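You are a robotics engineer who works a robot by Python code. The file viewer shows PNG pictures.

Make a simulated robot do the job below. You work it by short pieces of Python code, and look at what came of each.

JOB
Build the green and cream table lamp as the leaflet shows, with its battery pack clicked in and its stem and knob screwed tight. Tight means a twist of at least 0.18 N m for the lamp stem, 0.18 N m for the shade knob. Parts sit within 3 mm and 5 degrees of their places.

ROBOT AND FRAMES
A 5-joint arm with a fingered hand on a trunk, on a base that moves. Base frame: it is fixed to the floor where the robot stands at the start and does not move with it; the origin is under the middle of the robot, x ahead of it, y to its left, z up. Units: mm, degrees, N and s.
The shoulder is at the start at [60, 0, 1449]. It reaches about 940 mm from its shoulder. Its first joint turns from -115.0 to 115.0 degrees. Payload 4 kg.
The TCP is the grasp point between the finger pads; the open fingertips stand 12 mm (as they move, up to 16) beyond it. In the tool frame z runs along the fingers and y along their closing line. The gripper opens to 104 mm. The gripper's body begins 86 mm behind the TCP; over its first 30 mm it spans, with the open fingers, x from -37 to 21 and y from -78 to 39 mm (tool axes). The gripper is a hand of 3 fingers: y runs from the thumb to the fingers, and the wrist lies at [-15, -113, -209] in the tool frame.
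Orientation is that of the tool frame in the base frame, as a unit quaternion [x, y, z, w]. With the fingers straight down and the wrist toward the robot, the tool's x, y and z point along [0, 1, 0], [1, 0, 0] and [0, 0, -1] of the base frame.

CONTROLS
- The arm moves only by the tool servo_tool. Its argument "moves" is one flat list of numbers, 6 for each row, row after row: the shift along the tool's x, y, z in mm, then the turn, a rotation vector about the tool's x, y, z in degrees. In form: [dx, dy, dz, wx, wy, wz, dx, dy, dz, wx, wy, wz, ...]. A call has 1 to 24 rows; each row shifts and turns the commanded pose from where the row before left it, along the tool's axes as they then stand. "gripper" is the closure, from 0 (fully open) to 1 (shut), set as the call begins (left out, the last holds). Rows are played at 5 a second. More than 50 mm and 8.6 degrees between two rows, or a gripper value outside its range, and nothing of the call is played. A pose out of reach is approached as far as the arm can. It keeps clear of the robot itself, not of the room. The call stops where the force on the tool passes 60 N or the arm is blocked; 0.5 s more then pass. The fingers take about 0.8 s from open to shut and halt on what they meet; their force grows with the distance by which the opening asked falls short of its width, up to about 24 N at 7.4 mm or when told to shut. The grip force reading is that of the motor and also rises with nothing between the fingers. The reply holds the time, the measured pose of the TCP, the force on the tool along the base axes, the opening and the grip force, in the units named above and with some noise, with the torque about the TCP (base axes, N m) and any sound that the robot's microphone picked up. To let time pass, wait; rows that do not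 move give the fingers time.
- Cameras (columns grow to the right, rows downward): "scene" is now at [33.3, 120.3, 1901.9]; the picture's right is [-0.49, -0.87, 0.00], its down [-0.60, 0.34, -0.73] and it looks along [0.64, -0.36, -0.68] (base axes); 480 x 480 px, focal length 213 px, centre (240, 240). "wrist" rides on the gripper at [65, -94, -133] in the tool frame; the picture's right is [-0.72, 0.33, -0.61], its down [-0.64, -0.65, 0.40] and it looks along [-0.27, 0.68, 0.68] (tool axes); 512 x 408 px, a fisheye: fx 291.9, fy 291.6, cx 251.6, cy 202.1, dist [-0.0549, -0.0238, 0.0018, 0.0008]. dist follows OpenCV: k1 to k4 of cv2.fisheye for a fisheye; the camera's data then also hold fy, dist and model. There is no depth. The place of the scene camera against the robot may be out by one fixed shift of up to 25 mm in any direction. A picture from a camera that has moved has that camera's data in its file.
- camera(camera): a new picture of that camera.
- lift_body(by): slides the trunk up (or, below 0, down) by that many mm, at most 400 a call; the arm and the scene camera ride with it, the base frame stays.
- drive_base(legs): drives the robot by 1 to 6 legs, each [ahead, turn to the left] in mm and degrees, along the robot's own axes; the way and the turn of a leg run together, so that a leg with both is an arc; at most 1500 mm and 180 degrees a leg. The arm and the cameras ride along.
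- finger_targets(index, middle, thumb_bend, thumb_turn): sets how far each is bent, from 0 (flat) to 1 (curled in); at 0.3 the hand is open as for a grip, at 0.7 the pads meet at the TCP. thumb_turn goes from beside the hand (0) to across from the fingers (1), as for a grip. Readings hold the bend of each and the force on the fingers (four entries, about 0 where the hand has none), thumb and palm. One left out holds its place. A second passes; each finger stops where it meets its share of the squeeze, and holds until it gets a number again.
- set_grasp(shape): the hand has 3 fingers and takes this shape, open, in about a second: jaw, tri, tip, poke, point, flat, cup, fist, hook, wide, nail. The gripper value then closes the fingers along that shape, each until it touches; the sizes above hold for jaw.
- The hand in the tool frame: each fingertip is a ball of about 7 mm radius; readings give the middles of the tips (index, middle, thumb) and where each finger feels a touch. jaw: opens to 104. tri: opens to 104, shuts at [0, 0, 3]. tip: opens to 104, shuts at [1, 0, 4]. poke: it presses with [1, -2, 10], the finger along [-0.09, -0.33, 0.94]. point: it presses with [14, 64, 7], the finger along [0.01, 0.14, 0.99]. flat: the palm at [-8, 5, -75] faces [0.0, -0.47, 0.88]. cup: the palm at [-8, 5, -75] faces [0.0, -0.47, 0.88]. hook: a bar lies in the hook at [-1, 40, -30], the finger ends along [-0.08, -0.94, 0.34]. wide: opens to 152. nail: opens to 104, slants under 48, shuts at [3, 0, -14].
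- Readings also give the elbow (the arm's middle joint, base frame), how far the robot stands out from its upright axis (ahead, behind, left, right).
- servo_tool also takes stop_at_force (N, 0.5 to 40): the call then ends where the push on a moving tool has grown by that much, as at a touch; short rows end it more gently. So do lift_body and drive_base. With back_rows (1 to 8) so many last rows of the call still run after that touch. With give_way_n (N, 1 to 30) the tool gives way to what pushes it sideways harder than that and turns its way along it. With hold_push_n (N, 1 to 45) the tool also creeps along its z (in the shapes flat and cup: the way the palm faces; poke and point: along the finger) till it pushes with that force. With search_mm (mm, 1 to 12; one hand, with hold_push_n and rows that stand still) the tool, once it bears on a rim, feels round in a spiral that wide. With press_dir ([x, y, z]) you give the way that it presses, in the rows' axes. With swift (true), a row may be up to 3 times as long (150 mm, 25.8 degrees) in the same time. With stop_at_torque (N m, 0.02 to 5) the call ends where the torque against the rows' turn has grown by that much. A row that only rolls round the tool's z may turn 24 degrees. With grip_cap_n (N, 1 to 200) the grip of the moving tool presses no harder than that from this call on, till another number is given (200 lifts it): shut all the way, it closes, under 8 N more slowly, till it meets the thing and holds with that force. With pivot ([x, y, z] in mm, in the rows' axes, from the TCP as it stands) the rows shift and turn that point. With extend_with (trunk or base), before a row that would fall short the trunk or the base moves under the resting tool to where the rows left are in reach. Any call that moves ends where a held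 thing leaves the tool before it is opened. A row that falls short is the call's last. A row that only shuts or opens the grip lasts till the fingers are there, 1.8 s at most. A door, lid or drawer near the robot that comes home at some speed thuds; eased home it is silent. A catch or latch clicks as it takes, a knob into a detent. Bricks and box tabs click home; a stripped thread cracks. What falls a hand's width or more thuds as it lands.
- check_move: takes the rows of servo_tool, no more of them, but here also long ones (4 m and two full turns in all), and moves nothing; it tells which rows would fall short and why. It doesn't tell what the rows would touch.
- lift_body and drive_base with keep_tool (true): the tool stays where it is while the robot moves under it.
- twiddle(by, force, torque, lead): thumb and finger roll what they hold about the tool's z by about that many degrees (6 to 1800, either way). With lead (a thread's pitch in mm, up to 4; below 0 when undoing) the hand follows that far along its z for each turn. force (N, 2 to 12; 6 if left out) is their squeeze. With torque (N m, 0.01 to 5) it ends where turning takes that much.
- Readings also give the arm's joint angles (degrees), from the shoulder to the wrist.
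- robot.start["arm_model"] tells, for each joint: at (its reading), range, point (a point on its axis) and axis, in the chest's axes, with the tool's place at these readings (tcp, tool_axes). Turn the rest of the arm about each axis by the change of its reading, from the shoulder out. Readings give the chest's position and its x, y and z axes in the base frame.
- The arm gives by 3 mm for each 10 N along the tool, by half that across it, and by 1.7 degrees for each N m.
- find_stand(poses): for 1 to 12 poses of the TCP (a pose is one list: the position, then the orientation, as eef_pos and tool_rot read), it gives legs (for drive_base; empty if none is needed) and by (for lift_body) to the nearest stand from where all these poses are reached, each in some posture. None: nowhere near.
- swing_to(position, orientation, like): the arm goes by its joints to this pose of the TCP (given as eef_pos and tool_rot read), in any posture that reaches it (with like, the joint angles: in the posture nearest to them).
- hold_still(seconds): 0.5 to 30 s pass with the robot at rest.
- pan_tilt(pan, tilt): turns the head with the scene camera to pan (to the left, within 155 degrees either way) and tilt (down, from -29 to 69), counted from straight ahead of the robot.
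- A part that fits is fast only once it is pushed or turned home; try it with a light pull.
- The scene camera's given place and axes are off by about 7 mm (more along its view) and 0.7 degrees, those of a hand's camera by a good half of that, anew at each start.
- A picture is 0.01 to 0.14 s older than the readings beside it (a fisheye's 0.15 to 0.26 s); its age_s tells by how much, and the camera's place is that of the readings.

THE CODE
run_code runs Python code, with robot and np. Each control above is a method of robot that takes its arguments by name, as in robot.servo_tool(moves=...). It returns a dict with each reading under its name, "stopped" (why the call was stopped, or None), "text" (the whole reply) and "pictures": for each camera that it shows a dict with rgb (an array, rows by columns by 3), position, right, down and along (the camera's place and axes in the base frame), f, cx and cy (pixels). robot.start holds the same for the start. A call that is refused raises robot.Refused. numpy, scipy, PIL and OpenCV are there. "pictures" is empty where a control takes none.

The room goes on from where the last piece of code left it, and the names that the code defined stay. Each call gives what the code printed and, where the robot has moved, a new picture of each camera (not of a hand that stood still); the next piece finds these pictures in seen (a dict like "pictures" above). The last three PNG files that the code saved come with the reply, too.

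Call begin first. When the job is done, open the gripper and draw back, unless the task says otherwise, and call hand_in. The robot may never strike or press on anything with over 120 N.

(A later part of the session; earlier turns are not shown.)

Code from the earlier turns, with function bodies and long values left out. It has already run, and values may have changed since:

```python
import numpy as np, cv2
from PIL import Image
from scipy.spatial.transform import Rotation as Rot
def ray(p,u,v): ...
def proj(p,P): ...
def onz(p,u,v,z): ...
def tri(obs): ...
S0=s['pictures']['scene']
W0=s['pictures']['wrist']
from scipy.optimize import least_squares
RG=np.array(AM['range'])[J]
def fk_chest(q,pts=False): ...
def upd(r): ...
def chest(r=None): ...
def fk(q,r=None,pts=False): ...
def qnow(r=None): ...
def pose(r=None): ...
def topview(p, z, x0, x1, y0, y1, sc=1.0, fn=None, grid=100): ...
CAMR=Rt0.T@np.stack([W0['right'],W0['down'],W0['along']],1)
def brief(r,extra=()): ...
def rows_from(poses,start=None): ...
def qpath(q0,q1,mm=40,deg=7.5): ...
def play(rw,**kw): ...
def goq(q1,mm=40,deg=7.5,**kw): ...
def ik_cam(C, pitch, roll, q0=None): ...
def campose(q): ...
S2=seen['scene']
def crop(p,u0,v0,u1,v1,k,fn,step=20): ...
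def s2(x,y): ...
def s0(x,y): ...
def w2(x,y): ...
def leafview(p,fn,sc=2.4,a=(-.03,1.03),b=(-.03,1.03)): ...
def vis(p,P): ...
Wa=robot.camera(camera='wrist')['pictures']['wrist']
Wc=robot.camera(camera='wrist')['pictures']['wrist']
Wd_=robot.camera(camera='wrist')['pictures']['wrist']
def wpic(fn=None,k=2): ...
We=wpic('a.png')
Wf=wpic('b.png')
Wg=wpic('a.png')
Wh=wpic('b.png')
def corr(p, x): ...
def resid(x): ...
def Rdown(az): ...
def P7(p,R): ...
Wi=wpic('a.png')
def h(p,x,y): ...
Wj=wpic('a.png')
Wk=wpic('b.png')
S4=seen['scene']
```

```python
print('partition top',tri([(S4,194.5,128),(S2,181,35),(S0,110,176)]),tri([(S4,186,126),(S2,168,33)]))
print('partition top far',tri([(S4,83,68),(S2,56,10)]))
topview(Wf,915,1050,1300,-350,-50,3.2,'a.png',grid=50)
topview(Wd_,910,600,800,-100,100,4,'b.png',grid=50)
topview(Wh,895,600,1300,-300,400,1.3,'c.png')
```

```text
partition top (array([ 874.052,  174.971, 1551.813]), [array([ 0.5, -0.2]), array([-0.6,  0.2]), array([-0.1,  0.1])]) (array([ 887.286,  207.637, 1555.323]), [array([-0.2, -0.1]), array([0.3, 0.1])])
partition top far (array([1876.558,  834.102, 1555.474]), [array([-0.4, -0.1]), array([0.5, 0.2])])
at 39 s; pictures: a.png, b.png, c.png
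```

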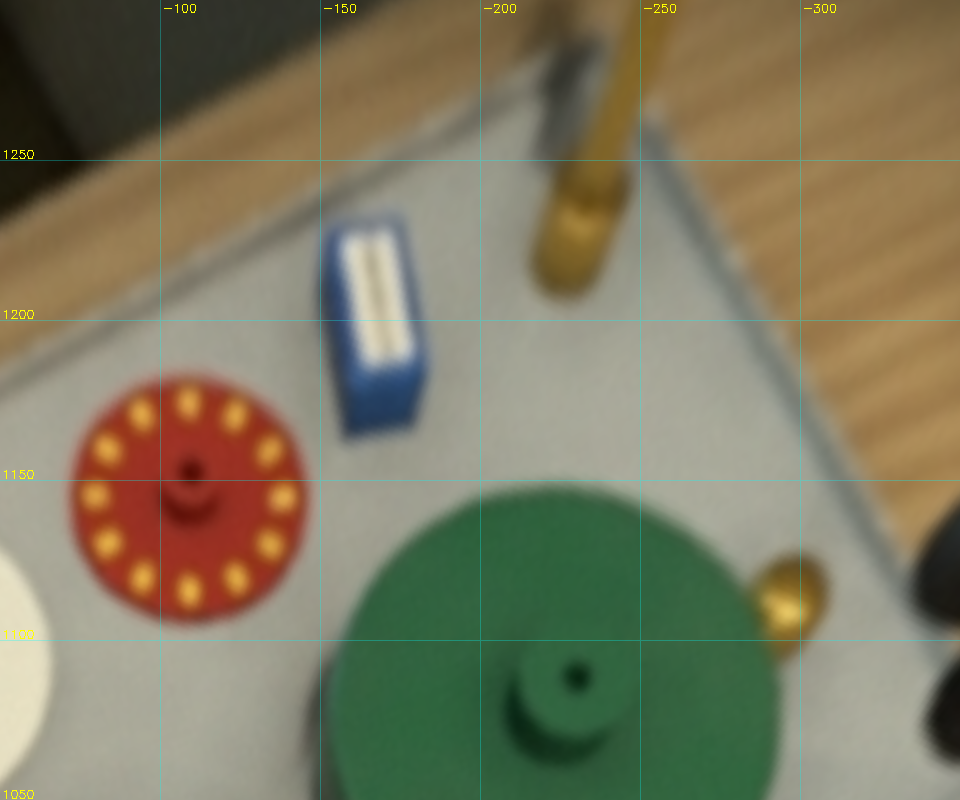

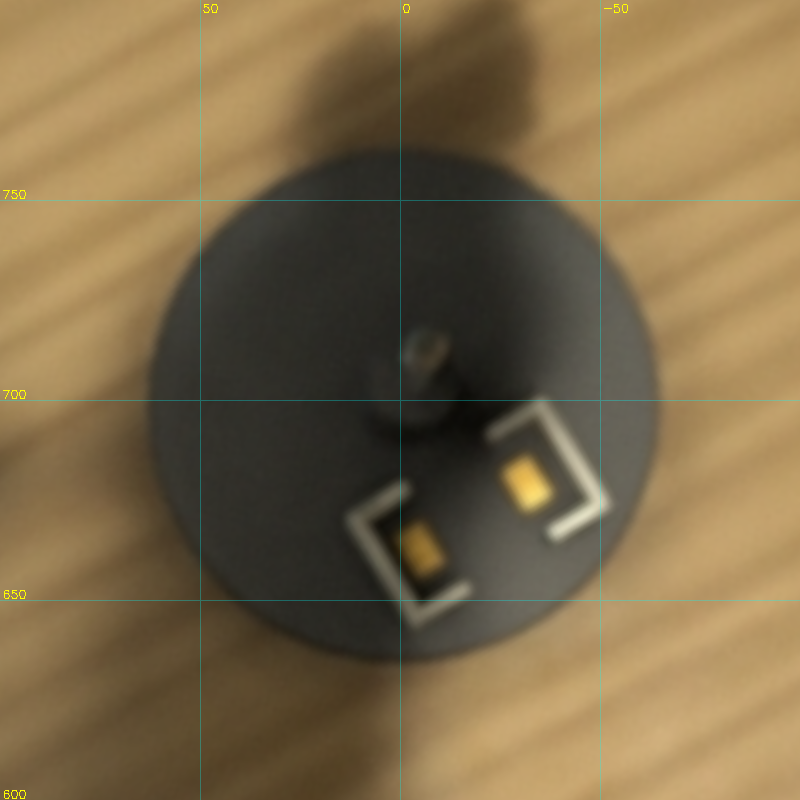

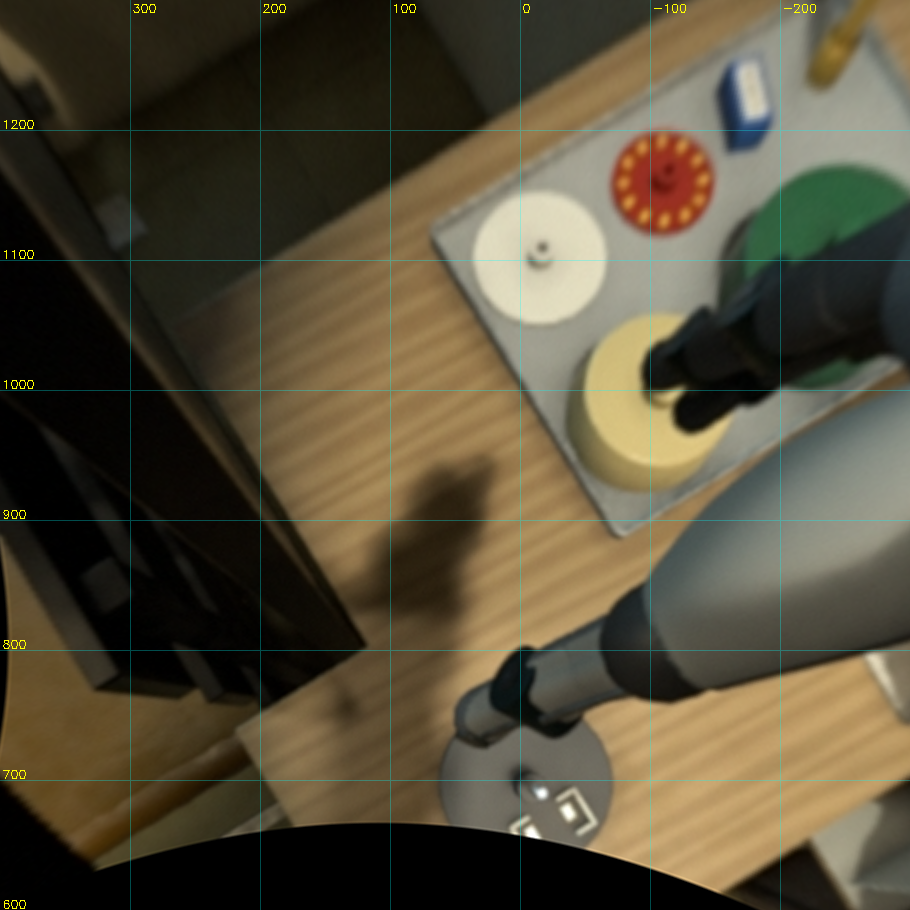

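```python
r=brief(goq([-30,30,110,3,0]))
r=brief(goq([0,40,100,3.1,0]))
ims=[]
for sh in ('tip','nail','tri','jaw'):
    r=robot.set_grasp(shape=sh); print(sh,'open',r['fingertips'],r['bend'],r['width'])
    for g in (0.5,0.7,0.8,0.9,1.0):
        r=robot.servo_tool(moves=[0]*12,gripper=g); print('  ',g,r['fingertips'],r['bend'],r['width'],r['grip_force'])
        if g==0.8:
            robot.hold_still(seconds=0.5); ims.append(wpic()['rgb'])
    robot.servo_tool(moves=[0]*6,gripper=0)
Image.fromarray(np.concatenate([np.concatenate(ims[:2],1),np.concatenate(ims[2:],1)],0)).save('a.png')
r=brief(robot.hold_still(seconds=0.5))
```

```text
time=42.7; eef_pos=[547.9, 298.2, 1265.7]; wrist_force=[0.7, 0.4, 0.0]; torque=[-0.01, -0.02, -0.03]; width=103.7; grip_force=0.0; joint angles=[-29.9, 29.9, 0.0, 110.2, 0.0, 2.8, 0.1] | stopped: None
    joints allow a turn about the tool's z of [0.0, 0.0]
time=45.1; eef_pos=[677.9, 16.0, 1222.7]; wrist_force=[0.1, -1.1, 0.0]; torque=[0.01, -0.03, 0.03]; width=103.7; grip_force=0.0; joint angles=[0.0, 40.6, 0.0, 99.6, 0.0, 2.8, -0.3] | stopped: None
    joints allow a turn about the tool's z of [0.0, 0.0]
tip open [[0.1, 58.3, 1.3], [-8.1, -3.4, -42.0], [-0.3, -59.3, 1.4]] [0.31, 0.9, 0.3, 0.97] 97.7
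   0.5 [[0.6, 32.3, 4.1], [-8.8, -4.2, -47.2], [0.0, -33.6, 3.6]] [0.5, 0.93, 0.51, 1.0] 50.8 0.1
   0.7 [[0.1, 22.5, 3.2], [-7.8, -3.8, -47.3], [-0.7, -23.2, 1.5]] [0.58, 0.93, 0.57, 1.0] 34.2 0.0
   0.8 [[0.9, 15.8, 3.5], [-7.8, -3.8, -47.3], [0.0, -17.5, 2.9]] [0.63, 0.93, 0.62, 1.0] 22.1 0.0
   0.9 [[1.0, 12.3, 4.4], [-9.9, -3.1, -46.5], [0.3, -13.5, 3.5]] [0.66, 0.93, 0.66, 1.0] 11.7 0.1
   1.0 [[1.9, 4.1, 3.7], [-8.7, -3.4, -50.8], [-1.5, -4.4, 1.7]] [0.7, 0.95, 0.71, 1.0] 0.0 23.8
nail open [[0.2, 57.4, 3.5], [-8.8, -2.5, -46.7], [0.2, -58.5, 1.6]] [0.3, 0.93, 0.35, 0.97] 96.9
   0.5 [[0.7, 31.8, -10.6], [-8.6, -4.0, -46.6], [0.1, -31.7, -11.6]] [0.58, 0.93, 0.38, 1.0] 52.7 0.0
   0.7 [[2.3, 23.2, -14.5], [-8.6, -4.0, -46.6], [2.1, -23.5, -14.8]] [0.7, 0.93, 0.5, 1.0] 30.8 0.1
   0.8 [[2.6, 18.4, -12.9], [-8.6, -4.0, -46.6], [1.7, -17.5, -14.9]] [0.72, 0.93, 0.5, 1.0] 19.9 0.0
   0.9 [[3.5, 12.6, -13.7], [-8.6, -4.0, -46.6], [2.8, -12.6, -15.4]] [0.74, 0.93, 0.5, 1.0] 10.3 0.1
   1.0 [[3.7, 2.9, -13.9], [-9.2, -3.5, -50.3], [2.4, -7.0, -16.8]] [0.77, 0.95, 0.51, 1.0] 0.0 24.0
tri open [[7.9, 59.4, 2.9], [-9.3, 54.2, 4.7], [-0.3, -58.6, 1.4]] [0.31, 0.34, 0.3, 0.97] 99.7
   0.5 [[8.8, 33.1, 3.9], [-9.5, 32.9, 4.1], [-0.1, -33.2, 3.0]] [0.5, 0.5, 0.51, 1.0] 51.5 0.1
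   0.7 [[8.0, 22.6, 4.5], [-9.0, 22.3, 3.2], [-0.1, -24.4, 2.6]] [0.58, 0.59, 0.58, 1.0] 31.4 0.1
   0.8 [[8.3, 17.0, 3.6], [-9.3, 17.2, 3.9], [-0.5, -15.4, 2.2]] [0.63, 0.63, 0.62, 1.0] 20.7 0.0
   0.9 [[9.0, 11.5, 4.1], [-8.7, 12.6, 4.1], [0.2, -13.5, 3.2]] [0.66, 0.66, 0.67, 1.0] 9.2 0.0
   1.0 [[7.7, 3.9, 4.0], [-9.9, 2.3, 3.4], [0.1, -1.2, 0.7]] [0.7, 0.71, 0.7, 1.0] 0.0 24.4
jaw open [[6.5, 58.6, 2.8], [-11.4, 58.9, 4.2], [-0.5, -60.4, 1.8]] [0.3, 0.3, 0.3, 0.97] 101.7
   0.5 [[6.4, 32.8, 3.7], [-11.3, 32.8, 4.1], [0.2, -32.8, 2.7]] [0.51, 0.5, 0.5, 1.0] 50.9 0.1
   0.7 [[5.9, 23.8, 3.7], [-12.0, 22.6, 4.4], [0.3, -23.6, 2.9]] [0.58, 0.58, 0.58, 1.0] 31.5 0.1
   0.8 [[5.9, 16.6, 4.6], [-11.3, 16.4, 4.4], [0.0, -18.4, 3.3]] [0.62, 0.62, 0.62, 1.0] 19.9 0.1
   0.9 [[6.1, 12.1, 4.6], [-11.3, 11.7, 4.7], [-0.3, -13.6, 2.8]] [0.66, 0.66, 0.66, 1.0] 10.0 0.1
   1.0 [[4.9, 2.5, 4.2], [-11.0, 1.6, 2.9], [-1.3, -3.8, 1.7]] [0.7, 0.72, 0.7, 1.0] 0.0 23.8
time=88.5; eef_pos=[678.0, 14.7, 1223.4]; wrist_force=[-0.9, 0.2, -0.1]; torque=[-0.01, 0.0, 0.01]; width=102.8; grip_force=0.1; joint angles=[0.0, 40.6, 0.0, 99.5, 0.0, 3.0, -0.3] | stopped: None
    mean force [-0.15, 0.02, -0.48]
at 88 s; pictures: scene, wrist, a.png
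```

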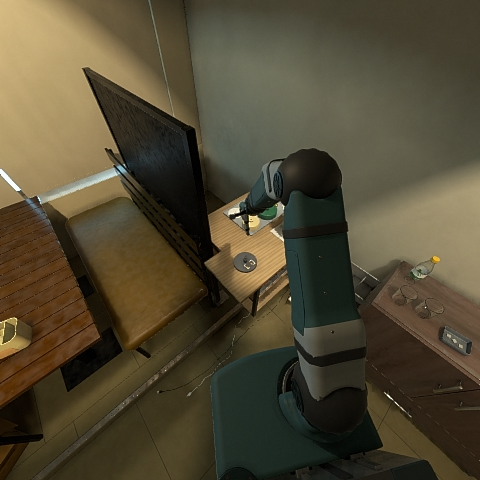

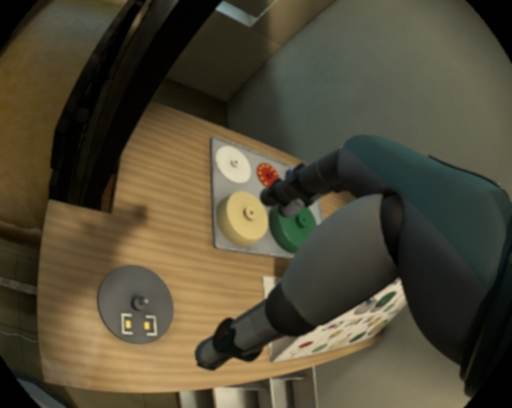

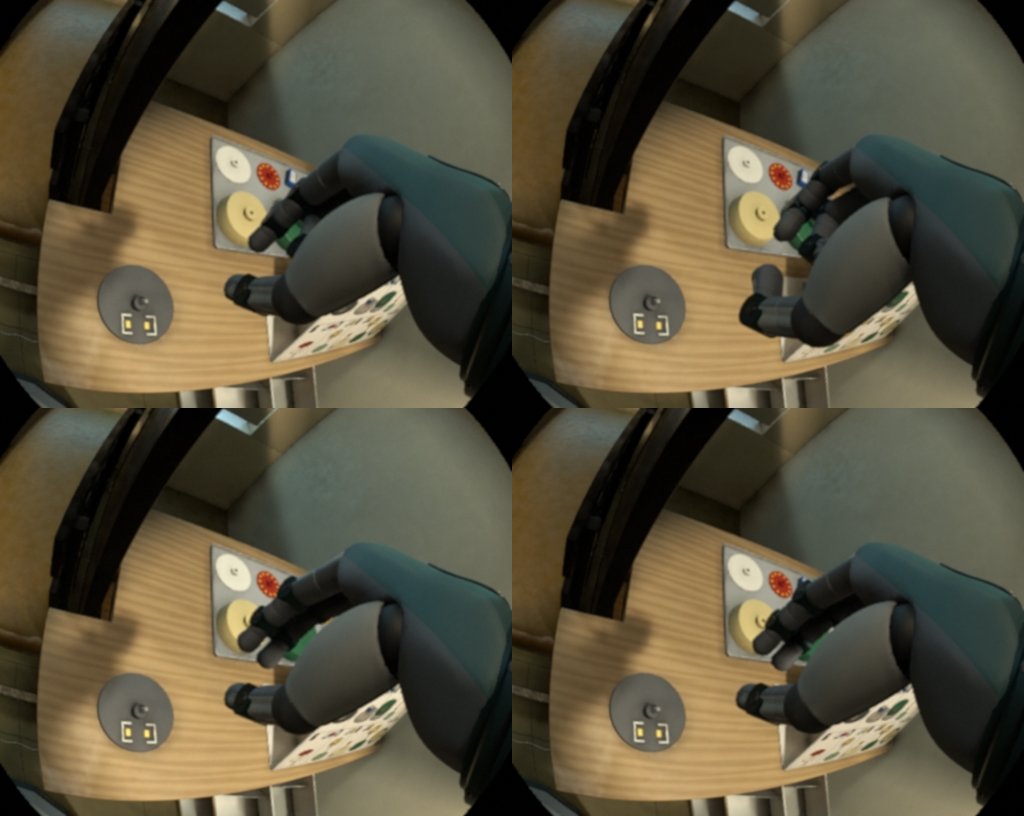

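```python
import time
t0=time.time()
rs=[robot.hold_still(seconds=0.5) for _ in range(8)]
print(time.time()-t0)
for k in('eef_pos','tool_rot','joint angles','chest position','robot x, y, heading','mean force'):
    a=np.array([r[k] for r in rs]); print(k,a.mean(0),a.std(0))
t0=time.time()
cs=[robot.camera(camera='wrist') for _ in range(6)]
print(time.time()-t0,cs[0]['text'])
for k in('position','along','right'):
    a=np.array([r['pictures']['wrist'][k] for r in cs]); print(k,a.mean(0),a.std(0))
a=np.array([r['pictures']['wrist']['rgb'] for r in cs]).astype(float); print(a.std(0).mean())
```

```text
4.114328622817993
eef_pos [ 678.013   14.713 1223.412] [0.033 0.033 0.033]
tool_rot [ 0.705  0.71  -0.002  0.   ] [0. 0. 0. 0.]
joint angles [ 0.  40.6  0.  99.5  0.   3.  -0.3] [0. 0. 0. 0. 0. 0. 0.]
chest position [   1.6    1.7 1448.9] [0. 0. 0.]
robot x, y, heading [-2.3  0.9 -0.1] [0. 0. 0.]
mean force [0.071 0.135 0.083] [0.216 0.223 0.122]
9.638328552246094 taken
position [ 584.8   80.8 1356.3] [0. 0. 0.]
along [ 0.684 -0.268 -0.678] [0. 0. 0.]
right [ 0.331 -0.715  0.616] [0. 0. 0.]
2.6994229959378
at 93 s; pictures: scene, wrist
```

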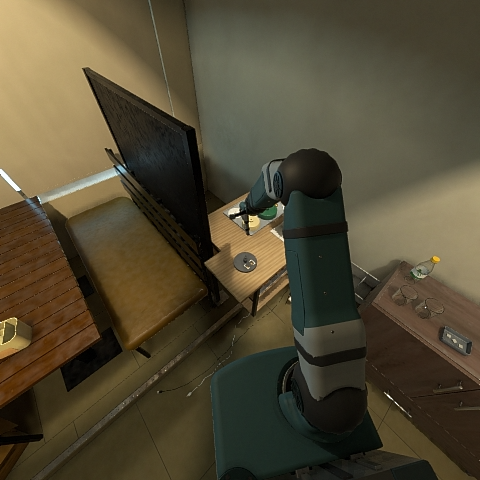

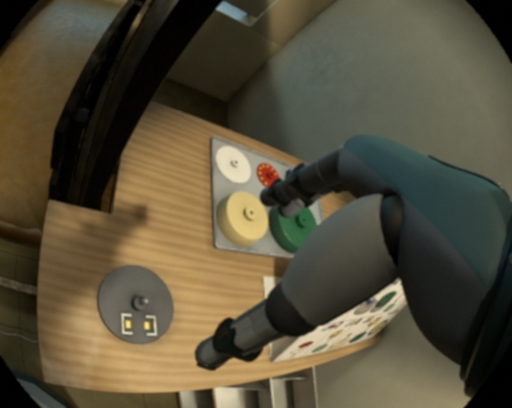

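```python
for w in (Wc,Wd_,We,Wf,Wg,Wh,Wi,Wj,Wk):
    if 'pose' not in w: continue
    p,R=w['pose']; M=np.stack([w['right'],w['down'],w['along']],1)
    print(R.T@(w['position']-p),np.degrees(Rot.from_matrix(CAMR.T@R.T@M).as_rotvec()),w['age_s'])
# small back-and-forth moves to see the noise
out=[]
for i in range(10):
    r=robot.servo_tool(moves=[0,0,3*(-1)**i,0,0,0]+[0]*6); r=robot.hold_still(seconds=0.6); upd(r)
    c=robot.camera(camera='wrist')['pictures']['wrist']
    print(r['eef_pos'],r['tool_rot'],c['position'],c['along'],r['joint angles'],fk(qnow())[0].round(1),r['chest position'])
```

```text
[  64.094  -93.487 -131.842] [ 0.134 -0.118 -0.092] 0.203
[  65.091  -95.63  -131.564] [ 0.094  0.09  -0.135] 0.218
[  66.112  -95.104 -132.527] [ 0.011  0.165 -0.033] 0.216
[  65.724  -93.663 -133.979] [ 0.054  0.012 -0.05 ] 0.214
[  64.548  -92.3   -133.255] [-0.109  0.159  0.048] 0.203
[  63.626  -93.899 -132.435] [0.119 0.133 0.033] 0.207
[  64.376  -94.685 -133.099] [-0.017  0.133 -0.169] 0.205
[676.1, 15.1, 1220.7] [0.705, 0.71, -0.002, 0.0] [ 584.3   81.  1352.8] [ 0.683 -0.267 -0.68 ] [0.0, 40.7, 0.0, 99.7, 0.0, 2.7, -0.3] [ 679.1   16.6 1223. ] [1.6, 1.7, 1448.9]
[677.6, 17.0, 1224.3] [0.705, 0.71, -0.002, 0.0] [ 583.8   81.5 1357.3] [ 0.685 -0.265 -0.678] [-0.1, 40.4, 0.0, 99.6, 0.0, 3.0, -0.2] [ 679.9   17.8 1226.2] [1.6, 1.7, 1448.9]
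[677.4, 15.8, 1221.7] [0.705, 0.71, -0.002, 0.0] [ 584.7   81.2 1353.6] [ 0.684 -0.266 -0.679] [-0.1, 40.8, 0.0, 99.6, 0.0, 2.7, -0.2] [ 679.4   17.8 1222.5] [1.5, 1.7, 1448.9]
[677.9, 17.0, 1225.4] [0.705, 0.71, -0.001, 0.0] [ 583.7   82.4 1357.6] [ 0.685 -0.265 -0.679] [-0.2, 40.5, 0.0, 99.6, 0.0, 3.1, -0.2] [ 679.2   18.9 1225. ] [1.6, 1.7, 1448.9]
[678.8, 16.1, 1222.9] [0.705, 0.71, -0.001, 0.0] [ 585.2   81.8 1354.9] [ 0.684 -0.268 -0.679] [-0.2, 40.7, 0.0, 99.5, 0.0, 2.9, -0.2] [ 679.8   18.9 1223.9] [1.5, 1.7, 1448.9]
[677.8, 16.0, 1225.6] [0.705, 0.71, -0.002, 0.0] [ 585.7   81.8 1357.8] [ 0.683 -0.268 -0.679] [-0.1, 40.4, 0.0, 99.5, 0.0, 3.1, -0.3] [ 680.4   17.7 1226.7] [1.6, 1.7, 1448.9]
[677.2, 15.4, 1223.1] [0.705, 0.71, -0.002, 0.0] [ 584.6   81.8 1353.8] [ 0.685 -0.267 -0.678] [-0.1, 40.7, 0.0, 99.6, 0.0, 2.8, -0.2] [ 679.5   17.8 1223.3] [1.6, 1.7, 1448.9]
[677.2, 15.6, 1225.7] [0.705, 0.71, -0.001, 0.0] [ 583.5   81.1 1358.1] [ 0.683 -0.266 -0.68 ] [-0.1, 40.4, 0.0, 99.6, 0.0, 3.1, -0.2] [ 679.6   17.8 1226.1] [1.6, 1.7, 1448.9]
[677.9, 16.8, 1222.9] [0.705, 0.71, -0.001, 0.0] [ 584.5   81.5 1355.4] [ 0.685 -0.266 -0.678] [-0.1, 40.6, 0.0, 99.6, 0.0, 2.9, -0.2] [ 679.5   17.8 1224.2] [1.6, 1.7, 1448.9]
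[677.6, 17.2, 1224.8] [0.705, 0.71, -0.001, 0.0] [ 583.8   81.4 1359.5] [ 0.684 -0.267 -0.679] [-0.1, 40.2, 0.0, 99.8, 0.0, 3.0, -0.2] [ 679.1   17.8 1227.1] [1.6, 1.7, 1448.9]
at 104 s; pictures: scene, wrist
```

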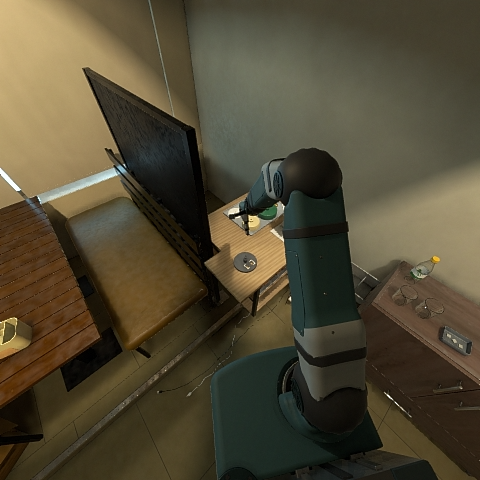

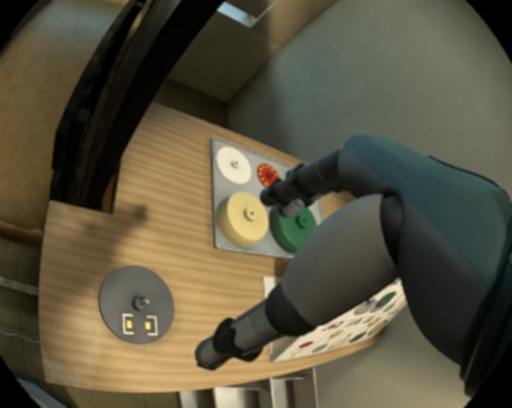

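```python
print(tri([(Wa,36,19),s2(549,210),s0(530,290),h(Wc,520,-12)]), tri([(Wa,36,19),s2(549,210),s0(530,290)]))
an=np.radians(31.5); n_=np.array([np.cos(an),np.sin(an),0]); e_=np.array([np.sin(an),-np.cos(an),0]); Z=np.array([0,0,1.])
def ne(n,e,z=0): return n*n_+e*e_+z*Z
def tone(p): return np.array([p@n_,p@e_,p[2]])
def seg(a,b,st=10): 
    a=np.array(a,float);b=np.array(b,float);return a+(b-a)*np.linspace(0,1,int(np.linalg.norm(b-a)/st)+2)[:,None]
OBST={}
OBST['leaflet']=np.concatenate([seg(ne(480,e,895),ne(625,e,1157)) for e in np.arange(633,1035,15)])
OBST['partition']=np.concatenate([seg(ne(n,305,700),ne(n,305,1560),20) for n in np.arange(790,1300,25)])
OBST['stem']=seg([1233,-228,895],[1233,-228,1082],5)
def capd(P,a,b):
    ab=b-a; t=np.clip((P-a)@ab/(ab@ab+1e-9),0,1); return np.linalg.norm(P-a-t[:,None]*ab,axis=1).min()
def body(q,r=None):
    p,R,Pj=fk(q,r,True); T=lambda *v:p+R@np.array(v,float)
    return dict(upper=(Pj[1],Pj[2],80),fore=(Pj[2],Pj[3],65),wrist=(Pj[3],Pj[4],58),hand=(Pj[4],T(-8,-25,-95),48),palm=(T(-8,-45,-90),T(-8,15,-85),35),cam=(T(65,-94,-133),T(60,-105,-150),25),f=(T(-3,25,-70),T(-3,55,-10),20),th=(T(0,-50,-70),T(0,-55,-10),16))
def clear(q,r=None,skip=()):
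    B=body(q,r); best=(1e9,)
    for on,P in OBST.items():
        if on in skip: continue
        for bn,(a,b,rad) in B.items():
            d=capd(P,a,b)-rad
            if d<best[0]: best=(round(float(d),1),on,bn)
    return best
def pathclear(q0,q1,r=None,skip=()):
    return min(clear(q0+(q1-q0)*t,r,skip) for t in np.linspace(0,1,15))
def ik(P,phi=0,tx=0,r=None,q0=None):
    # TCP at P; phi: tilt about the closing line (tool x rises by phi); tx: closing line dips by tx
    P=np.array(P,float); c,Rc=chest(r); d=Rc.T@(P-c)-[60,0,0]
    if q0 is None: q0=np.array([-np.degrees(np.arctan2(d[1],d[0])),50,80,13,0.])
    def f(q):
        p,R=fk(q,r); return np.r_[p-P,300*(R[2,0]-np.sin(np.radians(phi))),300*(R[2,1]+np.sin(np.radians(tx)))]
    o=least_squares(f,np.clip(q0,RG[:,0]+.1,RG[:,1]-.1),bounds=(np.maximum(RG[:,0],[-200,-200,14,-200,-200]),RG[:,1]))
    return o.x,float(np.abs(o.fun).max())
def shot(fn=None,k=2,wait=0.5):
    r=upd(robot.hold_still(seconds=wait)); w=robot.camera(camera='wrist')['pictures']['wrist']; w['pose']=pose(); w['r']=r
    if fn: Image.fromarray(w['rgb']).resize((512*k,408*k),Image.BICUBIC).save(fn)
    return w
r=brief(robot.lift_body(by=-150))
CAL=[]
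PL=np.array([699,-1,910.])
plans=[]
for C,pitch,roll in [((600,40,1150),60,0),((580,30,1100),50,-40),((600,60,1100),65,40),((680,50,1130),85,0),((690,0,1120),90,70),((680,0,1130),90,-70),((600,-80,1130),70,-10),((500,0,1130),35,0),((520,100,1130),50,20),((720,0,1130),100,140),((720,0,1130),100,-140),((660,-60,1200),75,-20)]:
    q,er=ik_cam(np.array(C,float),pitch,roll); print(q.round(),round(er,1),fk(q)[0].round(),clear(q),vis(campose(q),PL))
    plans.append(q)
```

```text
(array([ 878.809, -218.528, 1145.783]), [array([1.1, 4.3]), array([-0.2,  0.1]), array([0.4, 0.4]), array([ 0.4, -5.9])]) (array([ 876.812, -216.778, 1149.509]), [array([0. , 0.7]), array([-0.3, -0.4]), array([0.2, 0.2])])
time=106.5; eef_pos=[677.6, 16.4, 1075.6]; wrist_force=[-0.1, -0.9, 0.5]; torque=[-0.02, -0.02, -0.03]; width=102.8; grip_force=0.1; joint angles=[-0.1, 40.4, 0.0, 99.7, 0.0, 3.0, -0.2] | stopped: None
[ 4. 50. 93.  7.  0.] 0.0 [ 672.  -30. 1008.] (197.3, 'partition', 'f') (np.True_, array([171.629, 233.133]))
[  1.  53.  91.  -5. -40.] 0.0 [ 712.  -25. 1001.] (145.9, 'partition', 'f') (np.True_, array([134.015, 225.305]))
[  2.  55. 100.  -0.  40.] 0.0 [626.  12. 934.] (221.9, 'partition', 'f') (np.True_, array([241.208, 167.096]))
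[ 3. 70. 56. 49.  0.] 0.0 [687. -15. 968.] (158.4, 'partition', 'cam') (np.True_, array([216.689, 221.22 ]))
[ 5. 59. 82. 39. 70.] 0.0 [626. -13. 958.] (184.7, 'partition', 'cam') (np.True_, array([159.835, 170.272]))
[ -0.  91.  12.  76. -70.] 14.2 [725. -26. 970.] (106.0, 'partition', 'fore') (np.True_, array([205.322, 197.866]))
[ 16.  55.  84.  20. -10.] 0.0 [ 642. -159.  980.] (105.9, 'leaflet', 'f') (np.True_, array([89.164, 92.244]))
[ 10.  42. 122. -39.   0.] 0.0 [ 616.  -87. 1034.] (187.5, 'leaflet', 'f') (np.True_, array([ 97.809, 211.541]))
[ -2.  45. 116. -21.  20.] 0.0 [606.  43. 989.] (196.9, 'partition', 'f') (np.True_, array([261.887, 224.163]))
[ -4.  61.  73.  57. 140.] 0.0 [651.  48. 977.] (146.3, 'partition', 'fore') (np.True_, array([143.265, 185.881]))
[  -7.   92.   12.   86. -140.] 4.1 [726.  49. 964.] (45.9, 'partition', 'fore') (np.True_, array([166.933, 210.363]))
[ 12.  60.  61.  44. -20.] 0.0 [ 706. -133. 1048.] (98.3, 'leaflet', 'palm') (np.True_, array([ 93.732, 149.486]))
at 106 s; pictures: scene, wrist
```

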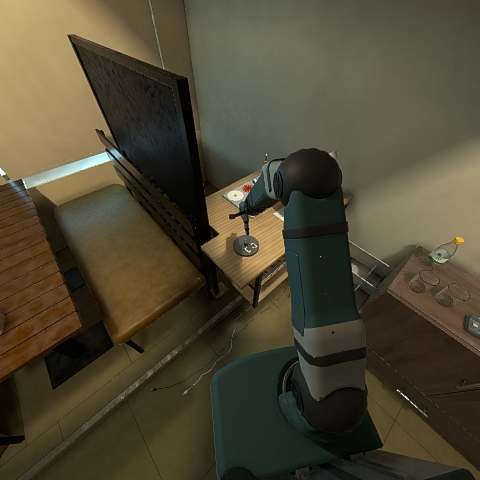

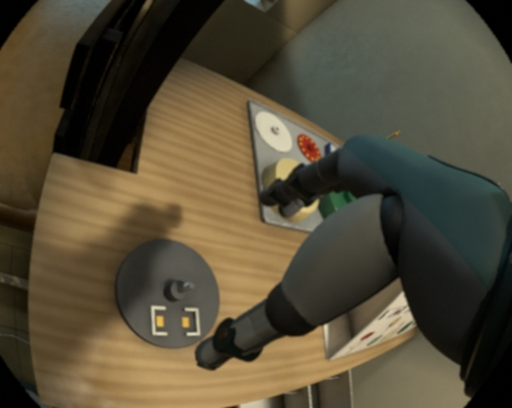

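```python
OBST['leaflet']=np.concatenate([seg(ne(480,e,895),ne(nt,e,1157)) for e in np.arange(633,1035,15) for nt in (620,640)])
def lowtip(q,r=None):
    p,R=fk(q,r); return min((p+R@np.array(v))[2] for v in([0,62,10],[0,-62,10],[-12,62,10],[0,0,12]))
def pathlow(q0,q1): return min(lowtip(q0+(q1-q0)*t) for t in np.linspace(0,1,15))
plans=[]
for C,pitch,roll in [((600,40,1150),60,0),((580,30,1120),50,-40),((600,-40,1130),70,-10),((660,-30,1200),75,-20),((660,0,1130),85,-70),((680,50,1130),85,0),((670,0,1120),90,70),((690,0,1130),100,140),((600,60,1100),65,40),((520,100,1130),50,20),((500,0,1130),35,0),((560,60,1130),30,-30)]:
    C=np.array(C,float)
    while True:
        q,er=ik_cam(C,pitch,roll)
        if lowtip(q)>1000: break
        C[2]+=10
    print(C,q.round(),round(er,1),fk(q)[0].round(),vis(campose(q),PL),pathclear(plans[-1] if plans else qnow(),q),round(pathlow(plans[-1] if plans else qnow(),q)))
    plans.append(q)
```

```text
[ 600.   40. 1160.] [ 4. 48. 94.  8.  0.] 0.0 [ 672.  -30. 1018.] (np.True_, array([168.097, 235.602])) (151.9, 'partition', 'f') 1000
[ 580.   30. 1120.] [  1.  51.  92.  -3. -40.] 0.0 [ 712.  -25. 1021.] (np.True_, array([121.417, 225.2  ])) (145.9, 'partition', 'f') 1000
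[ 600.  -40. 1180.] [ 12.  49.  87.  24. -10.] 0.0 [ 647. -116. 1030.] (np.True_, array([122.777, 141.212])) (142.4, 'leaflet', 'f') 1001
[ 660.  -30. 1200.] [  9.  59.  62.  43. -20.] 0.0 [ 709. -101. 1048.] (np.True_, array([113.392, 172.41 ])) (123.3, 'leaflet', 'palm') 1003
[ 660.    0. 1200.] [ -0.  72.  39.  64. -70.] 0.0 [ 733.  -26. 1044.] (np.True_, array([177.719, 187.205])) (108.5, 'partition', 'palm') 1000
[ 680.   50. 1210.] [ 3. 61. 59. 55.  0.] 0.0 [ 687.  -15. 1048.] (np.True_, array([199.051, 216.083])) (108.5, 'partition', 'palm') 1000
[ 670.    0. 1210.] [ 5. 45. 90. 44. 70.] 0.0 [ 606.  -13. 1048.] (np.True_, array([150.96 , 157.642])) (155.9, 'partition', 'cam') 1003
[ 690.    0. 1200.] [ -4.  49.  84.  58. 140.] 0.0 [ 621.   48. 1047.] (np.True_, array([107.976, 190.566])) (172.1, 'partition', 'fore') 1003
[ 600.   60. 1200.] [  2.  41. 105.   9.  40.] 0.0 [ 626.   12. 1034.] (np.True_, array([218.707, 210.603])) (167.9, 'partition', 'cam') 991
[ 520.  100. 1160.] [ -2.  41. 117. -18.  20.] 0.0 [ 606.   43. 1019.] (np.True_, array([249.113, 237.508])) (196.8, 'partition', 'f') 1002
[ 500.    0. 1130.] [ 10.  42. 122. -39.   0.] 0.0 [ 616.  -87. 1034.] (np.True_, array([ 97.809, 211.541])) (187.0, 'leaflet', 'f') 1004
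[ 560.   60. 1130.] [ -1.  44. 106. -31. -30.] 0.0 [ 715.    4. 1074.] (np.True_, array([ 70.017, 299.24 ])) (126.2, 'partition', 'f') 1005
at 106 s; pictures: none, as the robot has not moved
```

```python
for q in plans:
    r=goq(q)
    if r['stopped']: print(r['stopped']); break
    CAL.append(shot(wait=0.7))
ims=[w['rgb'] for w in CAL]
Image.fromarray(np.concatenate([np.concatenate(ims[i:i+3],1) for i in (0,3)],0)).save('a.png')
Image.fromarray(np.concatenate([np.concatenate(ims[i:i+3],1) for i in (6,9)],0)).save('b.png')
for w,q in zip(CAL,plans): print((qnow(w['r'])-q).round(1),(fk(qnow(w['r']),w['r'])[0]-w['pose'][0]).round(1),w['r']['chest position'])
```

```text
[-0.1 -0.3  0.7 -0.3  0. ] [ 0.3 -0.3  0.1] [-0.0, -0.1, 1299.4]
[ 0.2  0.3 -0.6  0.1  0.1] [-0.2  0.6 -1.4] [-0.0, -0.1, 1299.4]
[ 0.   0.2 -0.4  0.4  0. ] [ 0.3 -0.1  0.9] [-0.1, -0.2, 1299.4]
[-0.1  0.  -0.1  0.1  0.2] [ 0.1 -0.3 -1.1] [-0.1, -0.2, 1299.4]
[ 0.1 -0.5  1.1 -0.6 -0.2] [ 0.4 -1.2 -1.3] [-0.0, -0.0, 1299.4]
[-0.2  0.1 -0.2  0.1  0. ] [-0.4 -0.1 -1. ] [-0.0, -0.1, 1299.4]
[-0.  -0.2  0.2 -0.2 -0.1] [-0.4 -0.4  0.3] [-0.1, -0.1, 1299.4]
[-0.   0.2 -0.1  0.2  0.2] [ 0.2  0.1 -1.3] [-0.0, -0.1, 1299.4]
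[-0.1 -0.1 -0.1 -0.   0.2] [-0.5  1.   0.5] [-0.1, -0.1, 1299.4]
[ 0.2  0.   0.   0.2 -0.3] [ 0.1 -0.  -0.9] [-0.0, -0.1, 1299.4]
[-0.   0.2 -0.4  0.4  0.2] [-0.1 -1.  -1.1] [-0.0, -0.1, 1299.4]
[ 0.1 -0.2  0.3 -0.  -0.3] [-0.9  0.4  0. ] [-0.0, -0.1, 1299.4]
at 138 s; pictures: scene, wrist, a.png, b.png
```

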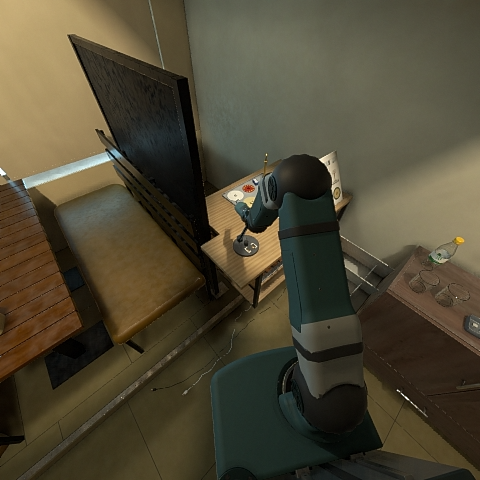

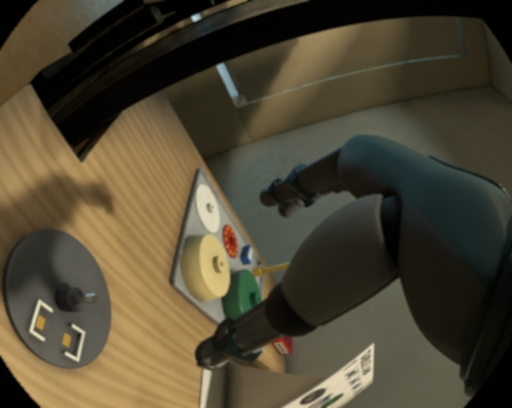

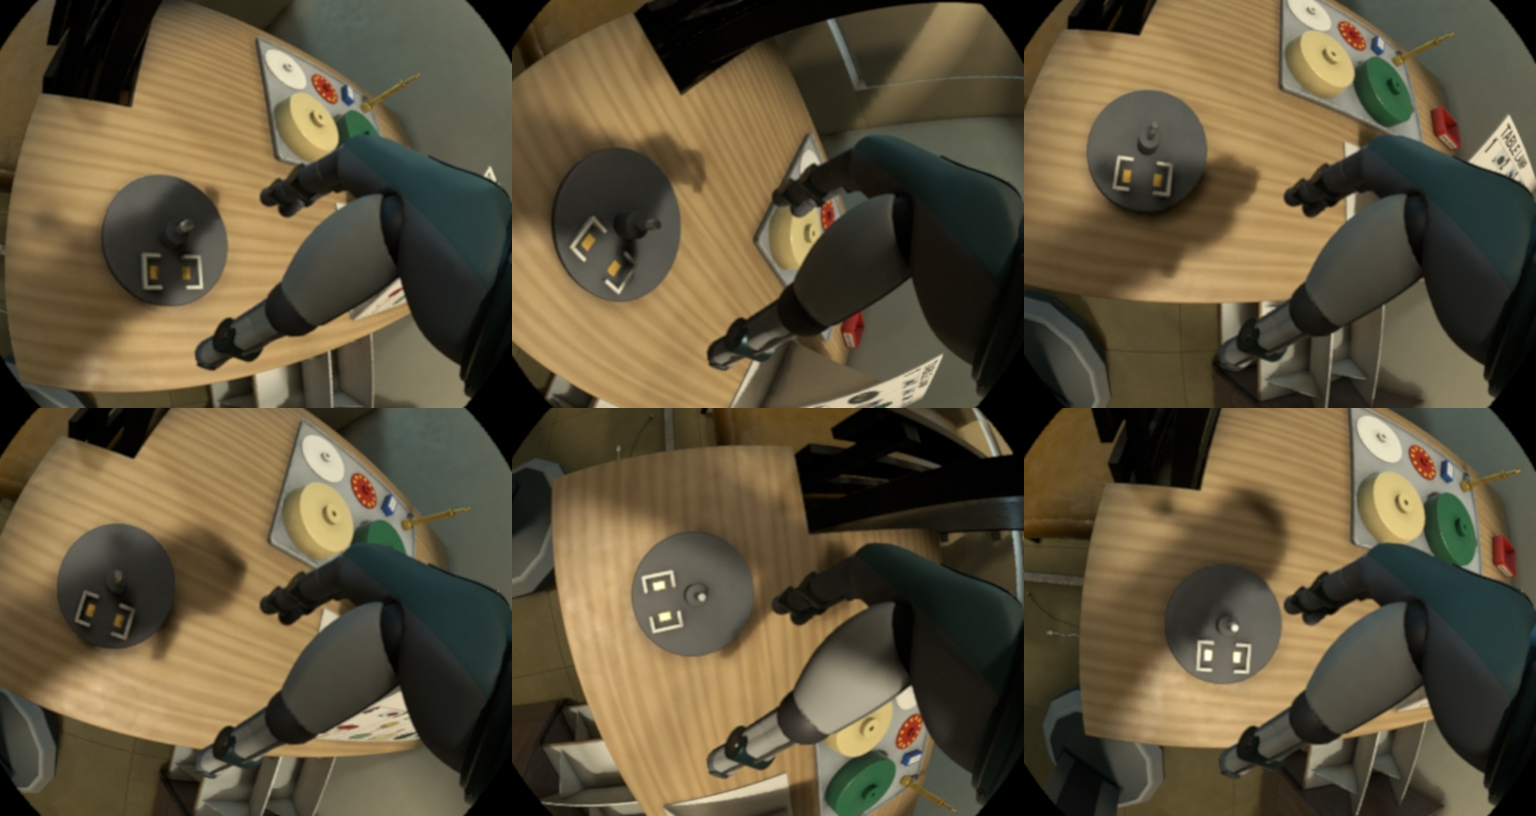

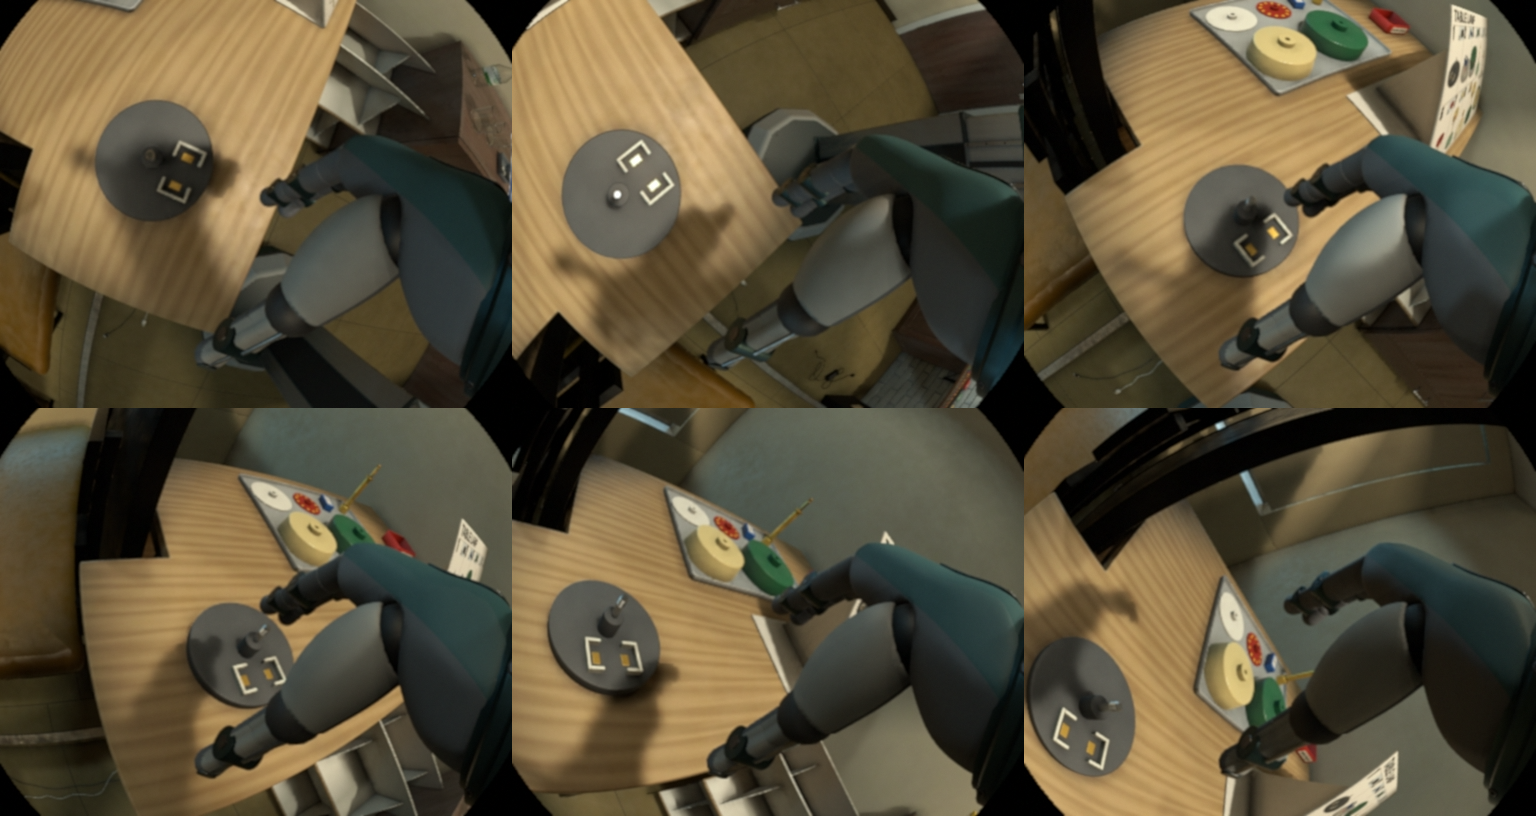

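```python
Ms=[(w['pose'][1].T@(w['position']-w['pose'][0]),w['pose'][1].T@np.stack([w['right'],w['down'],w['along']],1)) for w in CAL+[Wc,Wd_,We,Wf,Wg,Wh,Wi,Wj,Wk] if 'pose' in w]
CAMP=np.mean([m[0] for m in Ms],0); CAMR=Rot.from_matrix([m[1] for m in Ms]).mean().as_matrix(); print(CAMP,CAMR)
def fused(w):
    p1,R1=w['pose']; M=Rot.from_matrix(np.stack([w['right'],w['down'],w['along']],1)).as_matrix()
    R2=M@CAMR.T; p3,R3=fk(qnow(w['r']),w['r'])
    R=Rot.from_matrix([R1,R2,R3]).mean().as_matrix()
    p2=np.array(w['position'])-R@CAMP
    return (p1+p2)/2,R
XCAL=np.zeros(6)
def cam(w,x=None,dp=None):
    x=XCAL if x is None else x
    if 'fp' not in w: w['fp']=fused(w)
    p,R=w['fp']
    if dp is not None: p=p+dp[:3]; R=Rot.from_rotvec(np.radians(dp[3:])).as_matrix()@R
    M=R@CAMR@Rot.from_rotvec(np.radians(x[:3])).as_matrix()
    d=dict(w); d.update(position=p+R@(CAMP+x[3:6]),right=M[:,0],down=M[:,1],along=M[:,2]); return d
def patch(c,X,rad,sc=4):
    n=int(2*rad*sc); g=(np.arange(n)+.5)/sc-rad
    GX,GY=np.meshgrid(X[0]-g,X[1]-g,indexing='ij'); P=np.stack([GX,GY,np.full_like(GX,X[2])],-1)
    uv=proj(c,P).astype(np.float32)
    return cv2.remap(c['rgb'],uv[...,0],uv[...,1],cv2.INTER_CUBIC),P
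from scipy import ndimage as ndi
def blob(c,X,rad,score,thr=None,fill=True,sc=4):
    im,P=patch(c,X,rad,sc); s_=score(im.astype(float)); n=im.shape[0]
    if thr is None:
        hi=np.percentile(s_[n//2-n//5:n//2+n//5,n//2-n//5:n//2+n//5],90); lo=np.percentile(s_,20); thr=(hi+lo)/2
    m=s_>thr
    if fill: m=ndi.binary_fill_holes(m)
    lab,k=ndi.label(m)
    if k==0: return None,im,0
    cs=np.array(ndi.center_of_mass(m,lab,range(1,k+1))); ar=np.array(ndi.sum(m,lab,range(1,k+1)))
    d=np.linalg.norm(cs-n/2,axis=1)+1000*(ar<0.02*n*n); j=np.argmin(d)+1
    mm=lab==j; im=im.copy(); im[mm^ndi.binary_erosion(mm)]=(0,255,255)
    return P[mm].mean(0),im,mm.sum()/sc**2
FE=dict(gL=(np.array([662,-6,908.]),12,lambda i:i[...,0]-0.6*i[...,2]),gR=(np.array([678,-32,908.]),12,lambda i:i[...,0]-0.6*i[...,2]),
 red=(np.array([1161,-110,900.]),60,lambda i:i[...,0]-i[...,1]*.5-i[...,2]*.5),white=(np.array([1103,-14,899.]),70,lambda i:i[...,0]+i[...,1]+i[...,2]))
OBS={k:{} for k in FE}; rows=[]
for k,(X,rad,sf) in FE.items():
    row=[]
    for i,w in enumerate(CAL):
        c=cam(w); ok,_=vis(c,X)
        Y,im,ar=blob(c,X,rad,sf,sc=60/rad)
        if ok and Y is not None: OBS[k][i]=(proj(c,Y),ar)
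        row.append(im if ok else im//3)
    rows.append(np.concatenate(row,1)); print(k,{i:int(a) for i,(u,a) in OBS[k].items()})
Image.fromarray(np.concatenate(rows,0)).save('a.png')
```

```text
[  64.909  -93.775 -132.533] [[-0.719 -0.641 -0.268]
 [ 0.327 -0.652  0.684]
 [-0.613  0.404  0.679]]
gL {0: 79, 1: 86, 2: 85, 3: 86, 4: 110, 5: 109, 6: 86, 7: 113, 8: 86, 9: 184, 10: 142, 11: 132}
gR {0: 80, 1: 96, 2: 84, 3: 85, 4: 108, 5: 110, 6: 85, 7: 113, 8: 96, 9: 100, 10: 101, 11: 96}
red {0: 4610, 2: 4653, 3: 4700, 4: 4795, 5: 4691, 8: 4763, 9: 4555, 10: 4759, 11: 4647}
white {0: 8291, 2: 13412, 3: 8222, 5: 8200, 8: 8286, 9: 8549, 10: 10295, 11: 8502}
at 138 s; pictures: a.png
```

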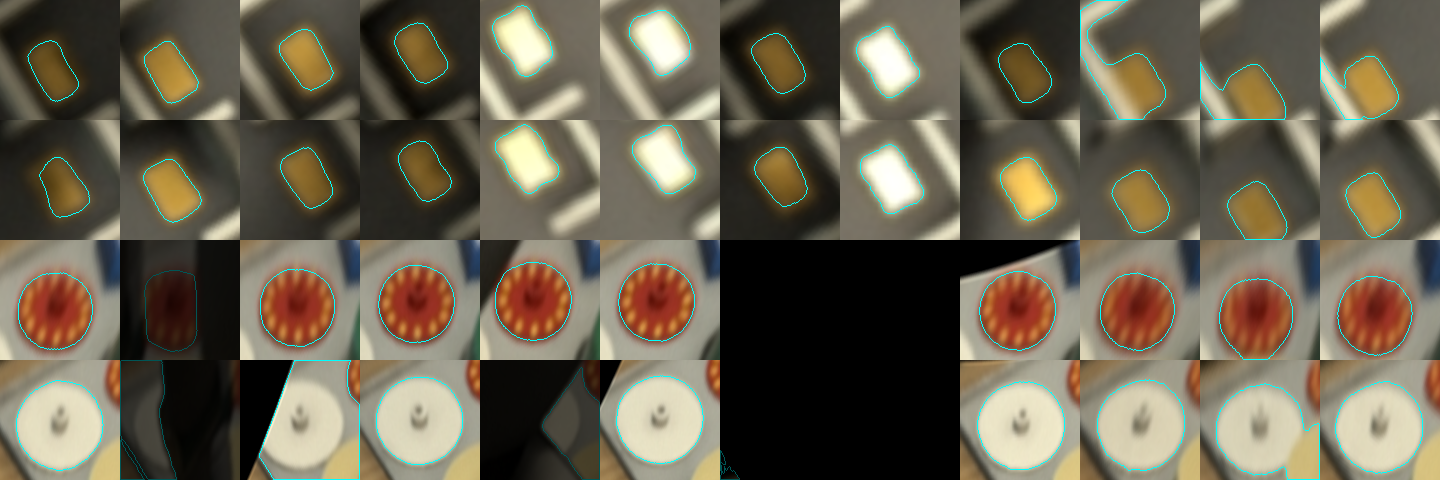

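```python
FX={k:v[0].copy() for k,v in FE.items()}; FX['gL'][2]=FX['gR'][2]=897; FX['red'][2]=FX['white'][2]=888
bad={('white',2),('white',10),('gR',0)}
def extract():
    rows=[]
    for k,(X,rad,sf) in FE.items():
        row=[]; OBS[k]={}
        for i,w in enumerate(CAL):
            c=cam(w); ok,_=vis(c,FX[k]); f_=sf
            if k[0]=='g' and i not in(4,5,7): f_=lambda i:i[...,0]-1.15*i[...,2]
            Y,im,ar=blob(c,FX[k],rad,f_,sc=60/rad)
            ok=ok and Y is not None and (k,i) not in bad
            if ok: OBS[k][i]=(proj(c,Y),ar)
            row.append(im if ok else im//3)
        rows.append(np.concatenate(row,1))
    Image.fromarray(np.concatenate(rows,0)).save('a.png')
def bundle():
    ks=list(FX); N=len(CAL)
    def f(v):
        x=v[:6]; X=v[6:6+3*len(ks)].reshape(-1,3); D=v[6+3*len(ks):].reshape(N,6)
        cs=[cam(w,x,D[i]) for i,w in enumerate(CAL)]; out=[]
        for j,k in enumerate(ks):
            for i,(uv,_) in OBS[k].items(): out+=list((proj(cs[i],X[j])-uv)/0.3)
        return np.r_[out,(D[:,:3]/0.45).ravel(),(D[:,3:]/0.06).ravel(),x[:3]/0.5,x[3:]/4]
    v0=np.r_[XCAL,np.ravel([FX[k] for k in ks]),np.zeros(6*N)]
    o=least_squares(f,v0,loss='soft_l1'); C=np.linalg.inv(o.jac.T@o.jac); sd=np.sqrt(np.diag(C))
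    n=sum(len(OBS[k]) for k in ks)*2
    print('x',o.x[:6],'sd',sd[:6],'rms px',0.3*np.sqrt((o.fun[:n]**2).mean()),'pose',o.x[6+3*len(ks):].reshape(N,6).std(0))
    for j,k in enumerate(ks): FX[k]=o.x[6+3*j:9+3*j]; print(k,FX[k],sd[6+3*j:9+3*j])
    return o.x[:6]
for it in range(3):
    extract(); XCAL=bundle()
```

```text
x [-0.08  -0.222  0.201  1.679  3.3    6.736] sd [0.097 0.128 0.113 0.518 0.71  0.799] rms px 0.09540907479314127 pose [0.195 0.378 0.136 0.011 0.017 0.009]
gL [663.312  -3.956 896.486] [0.288 0.278 0.827]
gR [680.011 -31.02  896.637] [0.296 0.321 0.825]
red [1161.968 -107.248  887.248] [3.364 1.401 2.078]
white [1102.426  -13.106  889.574] [3.029 0.937 1.951]
x [-0.076 -0.215  0.2    1.698  3.273  6.76 ] sd [0.097 0.128 0.112 0.516 0.71  0.8  ] rms px 0.09584090047155493 pose [0.198 0.379 0.137 0.011 0.016 0.009]
gL [663.31   -3.959 896.502] [0.287 0.277 0.828]
gR [680.008 -31.022 896.643] [0.296 0.321 0.827]
red [1161.873 -107.2    887.342] [3.367 1.4   2.077]
white [1102.314  -13.1    889.792] [3.033 0.936 1.952]
x [-0.077 -0.216  0.201  1.699  3.274  6.757] sd [0.097 0.128 0.112 0.516 0.71  0.8  ] rms px 0.0955530647780004 pose [0.198 0.379 0.136 0.011 0.016 0.009]
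gL [663.309  -3.958 896.491] [0.288 0.278 0.828]
gR [680.005 -31.022 896.639] [0.296 0.321 0.827]
red [1161.964 -107.233  887.284] [3.363 1.4   2.075]
white [1102.339  -13.107  889.76 ] [3.033 0.936 1.952]
at 138 s; pictures: a.png
```

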